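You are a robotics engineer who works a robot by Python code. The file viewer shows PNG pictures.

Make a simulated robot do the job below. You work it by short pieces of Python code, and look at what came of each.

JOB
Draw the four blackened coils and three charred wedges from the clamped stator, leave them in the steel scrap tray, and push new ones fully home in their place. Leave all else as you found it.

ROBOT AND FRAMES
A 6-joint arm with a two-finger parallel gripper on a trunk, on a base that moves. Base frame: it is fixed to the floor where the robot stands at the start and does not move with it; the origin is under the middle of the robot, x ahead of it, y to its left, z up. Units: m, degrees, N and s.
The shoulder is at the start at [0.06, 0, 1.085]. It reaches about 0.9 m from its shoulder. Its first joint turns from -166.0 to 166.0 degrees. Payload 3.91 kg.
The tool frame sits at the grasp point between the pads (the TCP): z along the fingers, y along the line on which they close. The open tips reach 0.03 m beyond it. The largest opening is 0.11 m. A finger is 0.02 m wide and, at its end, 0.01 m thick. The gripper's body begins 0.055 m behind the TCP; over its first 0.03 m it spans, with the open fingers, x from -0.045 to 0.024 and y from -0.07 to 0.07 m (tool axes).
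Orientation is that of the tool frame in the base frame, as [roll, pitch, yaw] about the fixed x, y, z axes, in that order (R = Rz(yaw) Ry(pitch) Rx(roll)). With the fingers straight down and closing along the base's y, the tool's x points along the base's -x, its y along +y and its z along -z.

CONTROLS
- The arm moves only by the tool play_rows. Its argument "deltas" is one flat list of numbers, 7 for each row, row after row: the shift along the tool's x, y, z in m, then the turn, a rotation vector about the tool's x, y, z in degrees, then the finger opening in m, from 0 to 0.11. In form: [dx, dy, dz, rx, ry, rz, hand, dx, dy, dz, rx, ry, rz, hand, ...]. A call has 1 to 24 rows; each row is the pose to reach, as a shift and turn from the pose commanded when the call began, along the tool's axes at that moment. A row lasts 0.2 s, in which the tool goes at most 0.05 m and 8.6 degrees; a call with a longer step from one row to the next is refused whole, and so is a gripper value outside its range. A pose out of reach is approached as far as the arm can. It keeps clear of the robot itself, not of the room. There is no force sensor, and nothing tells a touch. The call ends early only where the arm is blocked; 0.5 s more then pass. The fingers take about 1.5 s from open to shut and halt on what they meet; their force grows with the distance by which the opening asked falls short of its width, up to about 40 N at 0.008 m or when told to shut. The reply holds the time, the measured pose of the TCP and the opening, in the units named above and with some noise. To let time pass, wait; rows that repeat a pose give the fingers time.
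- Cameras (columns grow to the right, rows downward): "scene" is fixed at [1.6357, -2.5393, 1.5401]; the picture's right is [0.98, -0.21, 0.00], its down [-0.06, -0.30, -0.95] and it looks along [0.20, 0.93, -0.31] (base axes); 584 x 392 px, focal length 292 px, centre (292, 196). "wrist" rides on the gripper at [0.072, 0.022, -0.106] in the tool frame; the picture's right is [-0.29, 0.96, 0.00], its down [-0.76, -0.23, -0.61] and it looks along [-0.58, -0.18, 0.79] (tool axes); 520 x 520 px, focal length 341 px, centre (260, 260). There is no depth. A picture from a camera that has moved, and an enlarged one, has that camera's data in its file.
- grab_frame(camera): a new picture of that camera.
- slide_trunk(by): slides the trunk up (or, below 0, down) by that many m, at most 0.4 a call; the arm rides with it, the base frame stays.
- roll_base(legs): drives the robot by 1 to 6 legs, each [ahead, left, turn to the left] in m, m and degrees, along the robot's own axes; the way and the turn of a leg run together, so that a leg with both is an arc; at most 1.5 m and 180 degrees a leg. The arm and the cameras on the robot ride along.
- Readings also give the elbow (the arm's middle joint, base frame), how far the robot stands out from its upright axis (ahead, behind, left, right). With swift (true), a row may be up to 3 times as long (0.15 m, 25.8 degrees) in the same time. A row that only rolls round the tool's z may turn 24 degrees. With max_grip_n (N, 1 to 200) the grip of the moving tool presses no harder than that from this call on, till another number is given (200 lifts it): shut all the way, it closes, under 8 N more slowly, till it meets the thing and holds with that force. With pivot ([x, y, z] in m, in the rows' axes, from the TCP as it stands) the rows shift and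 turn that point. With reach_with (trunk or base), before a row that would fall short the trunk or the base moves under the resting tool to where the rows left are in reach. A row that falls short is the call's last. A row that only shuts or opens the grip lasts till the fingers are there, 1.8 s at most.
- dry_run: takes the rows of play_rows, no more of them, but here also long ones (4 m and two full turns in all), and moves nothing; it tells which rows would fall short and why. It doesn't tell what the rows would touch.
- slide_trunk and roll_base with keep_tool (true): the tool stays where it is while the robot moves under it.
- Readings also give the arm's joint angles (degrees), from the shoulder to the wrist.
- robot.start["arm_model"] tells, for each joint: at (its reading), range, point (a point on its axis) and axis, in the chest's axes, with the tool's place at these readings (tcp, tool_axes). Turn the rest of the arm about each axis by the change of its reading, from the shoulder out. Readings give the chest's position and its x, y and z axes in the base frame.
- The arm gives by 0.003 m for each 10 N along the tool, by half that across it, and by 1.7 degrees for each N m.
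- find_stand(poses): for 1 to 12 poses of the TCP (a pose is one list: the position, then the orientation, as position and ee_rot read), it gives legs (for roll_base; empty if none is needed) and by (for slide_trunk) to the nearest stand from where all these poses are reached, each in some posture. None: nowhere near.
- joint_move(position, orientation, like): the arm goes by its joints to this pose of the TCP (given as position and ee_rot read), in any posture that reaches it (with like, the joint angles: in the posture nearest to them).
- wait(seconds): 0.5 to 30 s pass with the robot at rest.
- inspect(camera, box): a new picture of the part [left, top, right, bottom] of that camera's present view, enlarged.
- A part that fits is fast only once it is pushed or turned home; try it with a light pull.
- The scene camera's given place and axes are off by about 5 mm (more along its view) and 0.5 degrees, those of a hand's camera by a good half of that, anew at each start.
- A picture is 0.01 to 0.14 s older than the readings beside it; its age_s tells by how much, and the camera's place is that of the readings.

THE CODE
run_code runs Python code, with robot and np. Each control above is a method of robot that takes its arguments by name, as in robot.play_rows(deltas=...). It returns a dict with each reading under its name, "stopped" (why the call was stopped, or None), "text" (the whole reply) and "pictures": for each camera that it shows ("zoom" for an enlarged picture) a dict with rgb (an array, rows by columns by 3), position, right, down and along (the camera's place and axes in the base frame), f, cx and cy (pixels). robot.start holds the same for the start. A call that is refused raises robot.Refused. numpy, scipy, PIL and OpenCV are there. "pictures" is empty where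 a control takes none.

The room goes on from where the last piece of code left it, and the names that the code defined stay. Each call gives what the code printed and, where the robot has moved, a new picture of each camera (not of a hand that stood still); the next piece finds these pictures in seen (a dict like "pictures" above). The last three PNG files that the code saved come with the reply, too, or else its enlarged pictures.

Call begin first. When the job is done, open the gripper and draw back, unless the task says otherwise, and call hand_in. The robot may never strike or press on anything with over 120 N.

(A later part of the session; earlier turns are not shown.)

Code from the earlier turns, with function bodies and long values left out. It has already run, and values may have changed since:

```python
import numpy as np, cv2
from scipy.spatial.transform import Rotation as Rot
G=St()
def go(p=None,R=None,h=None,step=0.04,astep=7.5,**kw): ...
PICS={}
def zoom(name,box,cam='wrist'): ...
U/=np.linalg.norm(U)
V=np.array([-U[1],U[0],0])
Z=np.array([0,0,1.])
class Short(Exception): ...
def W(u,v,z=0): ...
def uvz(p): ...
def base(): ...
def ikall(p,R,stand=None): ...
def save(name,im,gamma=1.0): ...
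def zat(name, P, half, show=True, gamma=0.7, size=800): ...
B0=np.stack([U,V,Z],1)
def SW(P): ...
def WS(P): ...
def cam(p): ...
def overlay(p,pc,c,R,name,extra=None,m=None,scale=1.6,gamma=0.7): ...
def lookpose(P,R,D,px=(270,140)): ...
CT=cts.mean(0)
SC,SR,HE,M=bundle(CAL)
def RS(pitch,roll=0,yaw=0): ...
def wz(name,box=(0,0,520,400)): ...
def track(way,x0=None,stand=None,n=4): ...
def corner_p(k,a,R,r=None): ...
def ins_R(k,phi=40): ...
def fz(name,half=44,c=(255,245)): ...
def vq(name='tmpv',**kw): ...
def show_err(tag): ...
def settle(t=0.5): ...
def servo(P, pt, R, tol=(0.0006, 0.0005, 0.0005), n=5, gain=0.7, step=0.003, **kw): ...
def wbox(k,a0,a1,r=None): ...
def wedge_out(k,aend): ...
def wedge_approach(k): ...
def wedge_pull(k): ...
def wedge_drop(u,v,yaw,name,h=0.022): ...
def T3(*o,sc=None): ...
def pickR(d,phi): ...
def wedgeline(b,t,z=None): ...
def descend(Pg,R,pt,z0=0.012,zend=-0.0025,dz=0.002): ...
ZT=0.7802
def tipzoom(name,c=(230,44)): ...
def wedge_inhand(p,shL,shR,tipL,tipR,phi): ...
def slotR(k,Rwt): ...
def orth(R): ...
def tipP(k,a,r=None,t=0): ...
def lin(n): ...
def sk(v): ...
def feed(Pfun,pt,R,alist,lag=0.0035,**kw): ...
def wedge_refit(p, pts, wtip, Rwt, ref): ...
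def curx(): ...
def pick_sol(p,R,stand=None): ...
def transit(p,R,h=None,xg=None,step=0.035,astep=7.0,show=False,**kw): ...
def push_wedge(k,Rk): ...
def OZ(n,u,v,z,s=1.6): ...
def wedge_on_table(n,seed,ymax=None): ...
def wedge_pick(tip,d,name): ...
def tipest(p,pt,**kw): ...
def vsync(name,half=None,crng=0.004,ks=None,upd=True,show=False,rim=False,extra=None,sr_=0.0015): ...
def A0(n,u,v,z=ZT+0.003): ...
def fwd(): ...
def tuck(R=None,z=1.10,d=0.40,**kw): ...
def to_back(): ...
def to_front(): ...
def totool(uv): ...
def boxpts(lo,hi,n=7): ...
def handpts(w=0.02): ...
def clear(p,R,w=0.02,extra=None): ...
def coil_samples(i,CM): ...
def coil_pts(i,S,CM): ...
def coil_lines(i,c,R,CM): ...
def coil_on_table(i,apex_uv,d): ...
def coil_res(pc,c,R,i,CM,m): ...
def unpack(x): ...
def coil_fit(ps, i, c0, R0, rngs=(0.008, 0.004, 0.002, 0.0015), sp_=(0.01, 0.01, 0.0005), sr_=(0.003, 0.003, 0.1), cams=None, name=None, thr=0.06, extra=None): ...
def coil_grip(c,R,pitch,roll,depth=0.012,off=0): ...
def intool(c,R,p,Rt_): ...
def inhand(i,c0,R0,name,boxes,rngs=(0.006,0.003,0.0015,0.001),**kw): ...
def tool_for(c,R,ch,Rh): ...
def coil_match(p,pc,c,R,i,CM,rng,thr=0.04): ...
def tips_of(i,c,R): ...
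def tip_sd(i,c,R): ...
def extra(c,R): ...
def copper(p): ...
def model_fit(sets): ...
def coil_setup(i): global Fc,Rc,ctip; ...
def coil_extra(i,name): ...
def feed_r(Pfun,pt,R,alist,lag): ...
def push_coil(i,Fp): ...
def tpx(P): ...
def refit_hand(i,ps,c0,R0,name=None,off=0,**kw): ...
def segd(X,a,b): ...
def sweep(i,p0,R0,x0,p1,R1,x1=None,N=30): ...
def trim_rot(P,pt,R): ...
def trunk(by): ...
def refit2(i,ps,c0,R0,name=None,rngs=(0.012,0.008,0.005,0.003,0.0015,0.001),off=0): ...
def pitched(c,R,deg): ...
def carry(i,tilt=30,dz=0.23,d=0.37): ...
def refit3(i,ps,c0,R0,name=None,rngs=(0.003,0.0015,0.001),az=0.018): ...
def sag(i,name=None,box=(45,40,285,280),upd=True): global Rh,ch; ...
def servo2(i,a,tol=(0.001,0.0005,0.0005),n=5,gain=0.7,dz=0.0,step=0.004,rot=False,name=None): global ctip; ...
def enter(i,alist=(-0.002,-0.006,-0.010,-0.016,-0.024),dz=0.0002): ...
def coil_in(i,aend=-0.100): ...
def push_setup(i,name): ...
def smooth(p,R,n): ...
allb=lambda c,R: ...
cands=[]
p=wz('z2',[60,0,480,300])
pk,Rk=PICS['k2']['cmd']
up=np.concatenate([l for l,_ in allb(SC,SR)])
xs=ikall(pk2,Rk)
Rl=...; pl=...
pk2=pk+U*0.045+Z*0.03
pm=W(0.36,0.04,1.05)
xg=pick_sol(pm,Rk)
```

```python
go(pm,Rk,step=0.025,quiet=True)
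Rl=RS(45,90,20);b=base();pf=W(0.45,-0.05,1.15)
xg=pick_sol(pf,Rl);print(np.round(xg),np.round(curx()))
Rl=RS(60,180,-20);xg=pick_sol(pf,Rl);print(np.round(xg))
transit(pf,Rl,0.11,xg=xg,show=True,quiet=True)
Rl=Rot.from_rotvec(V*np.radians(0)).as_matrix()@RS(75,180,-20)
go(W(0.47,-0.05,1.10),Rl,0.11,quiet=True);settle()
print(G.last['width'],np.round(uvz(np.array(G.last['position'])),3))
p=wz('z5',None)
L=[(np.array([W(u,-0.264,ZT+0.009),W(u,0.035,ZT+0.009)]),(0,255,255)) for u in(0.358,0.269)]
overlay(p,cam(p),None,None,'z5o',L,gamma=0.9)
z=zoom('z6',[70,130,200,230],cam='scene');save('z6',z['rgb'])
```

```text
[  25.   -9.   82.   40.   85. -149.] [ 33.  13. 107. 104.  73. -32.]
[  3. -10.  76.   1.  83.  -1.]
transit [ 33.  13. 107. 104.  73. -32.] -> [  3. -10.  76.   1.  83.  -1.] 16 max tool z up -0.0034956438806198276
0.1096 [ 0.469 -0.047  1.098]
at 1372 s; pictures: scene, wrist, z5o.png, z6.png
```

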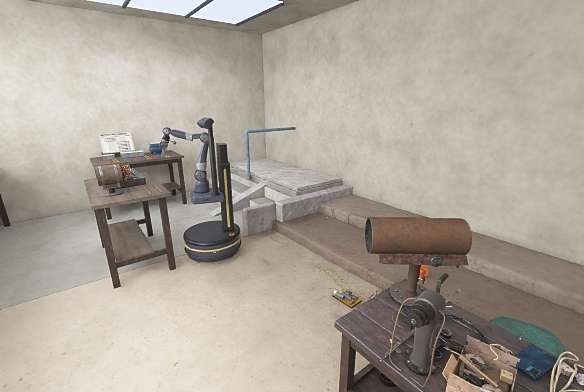

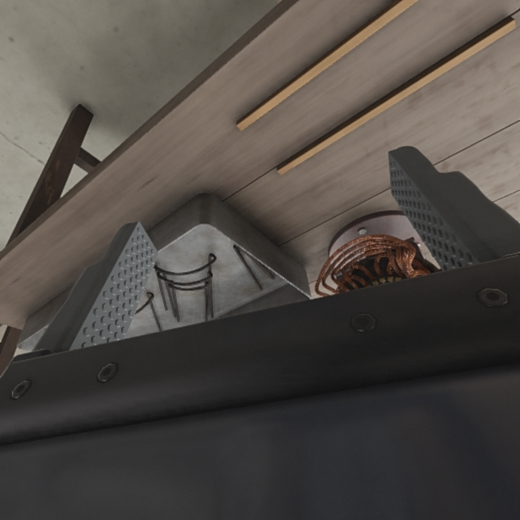

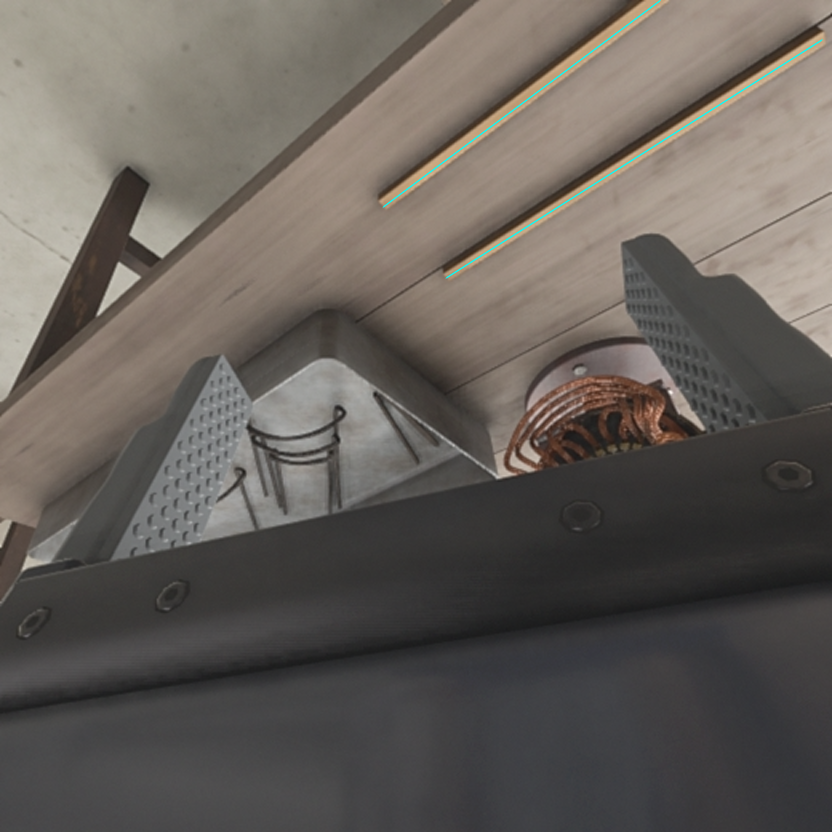

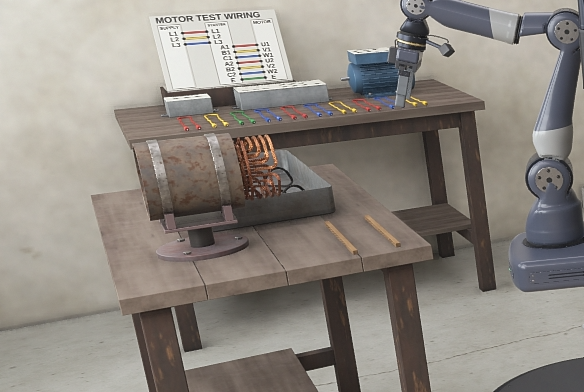

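Request:
hand_in()

```text
Handed in.
```

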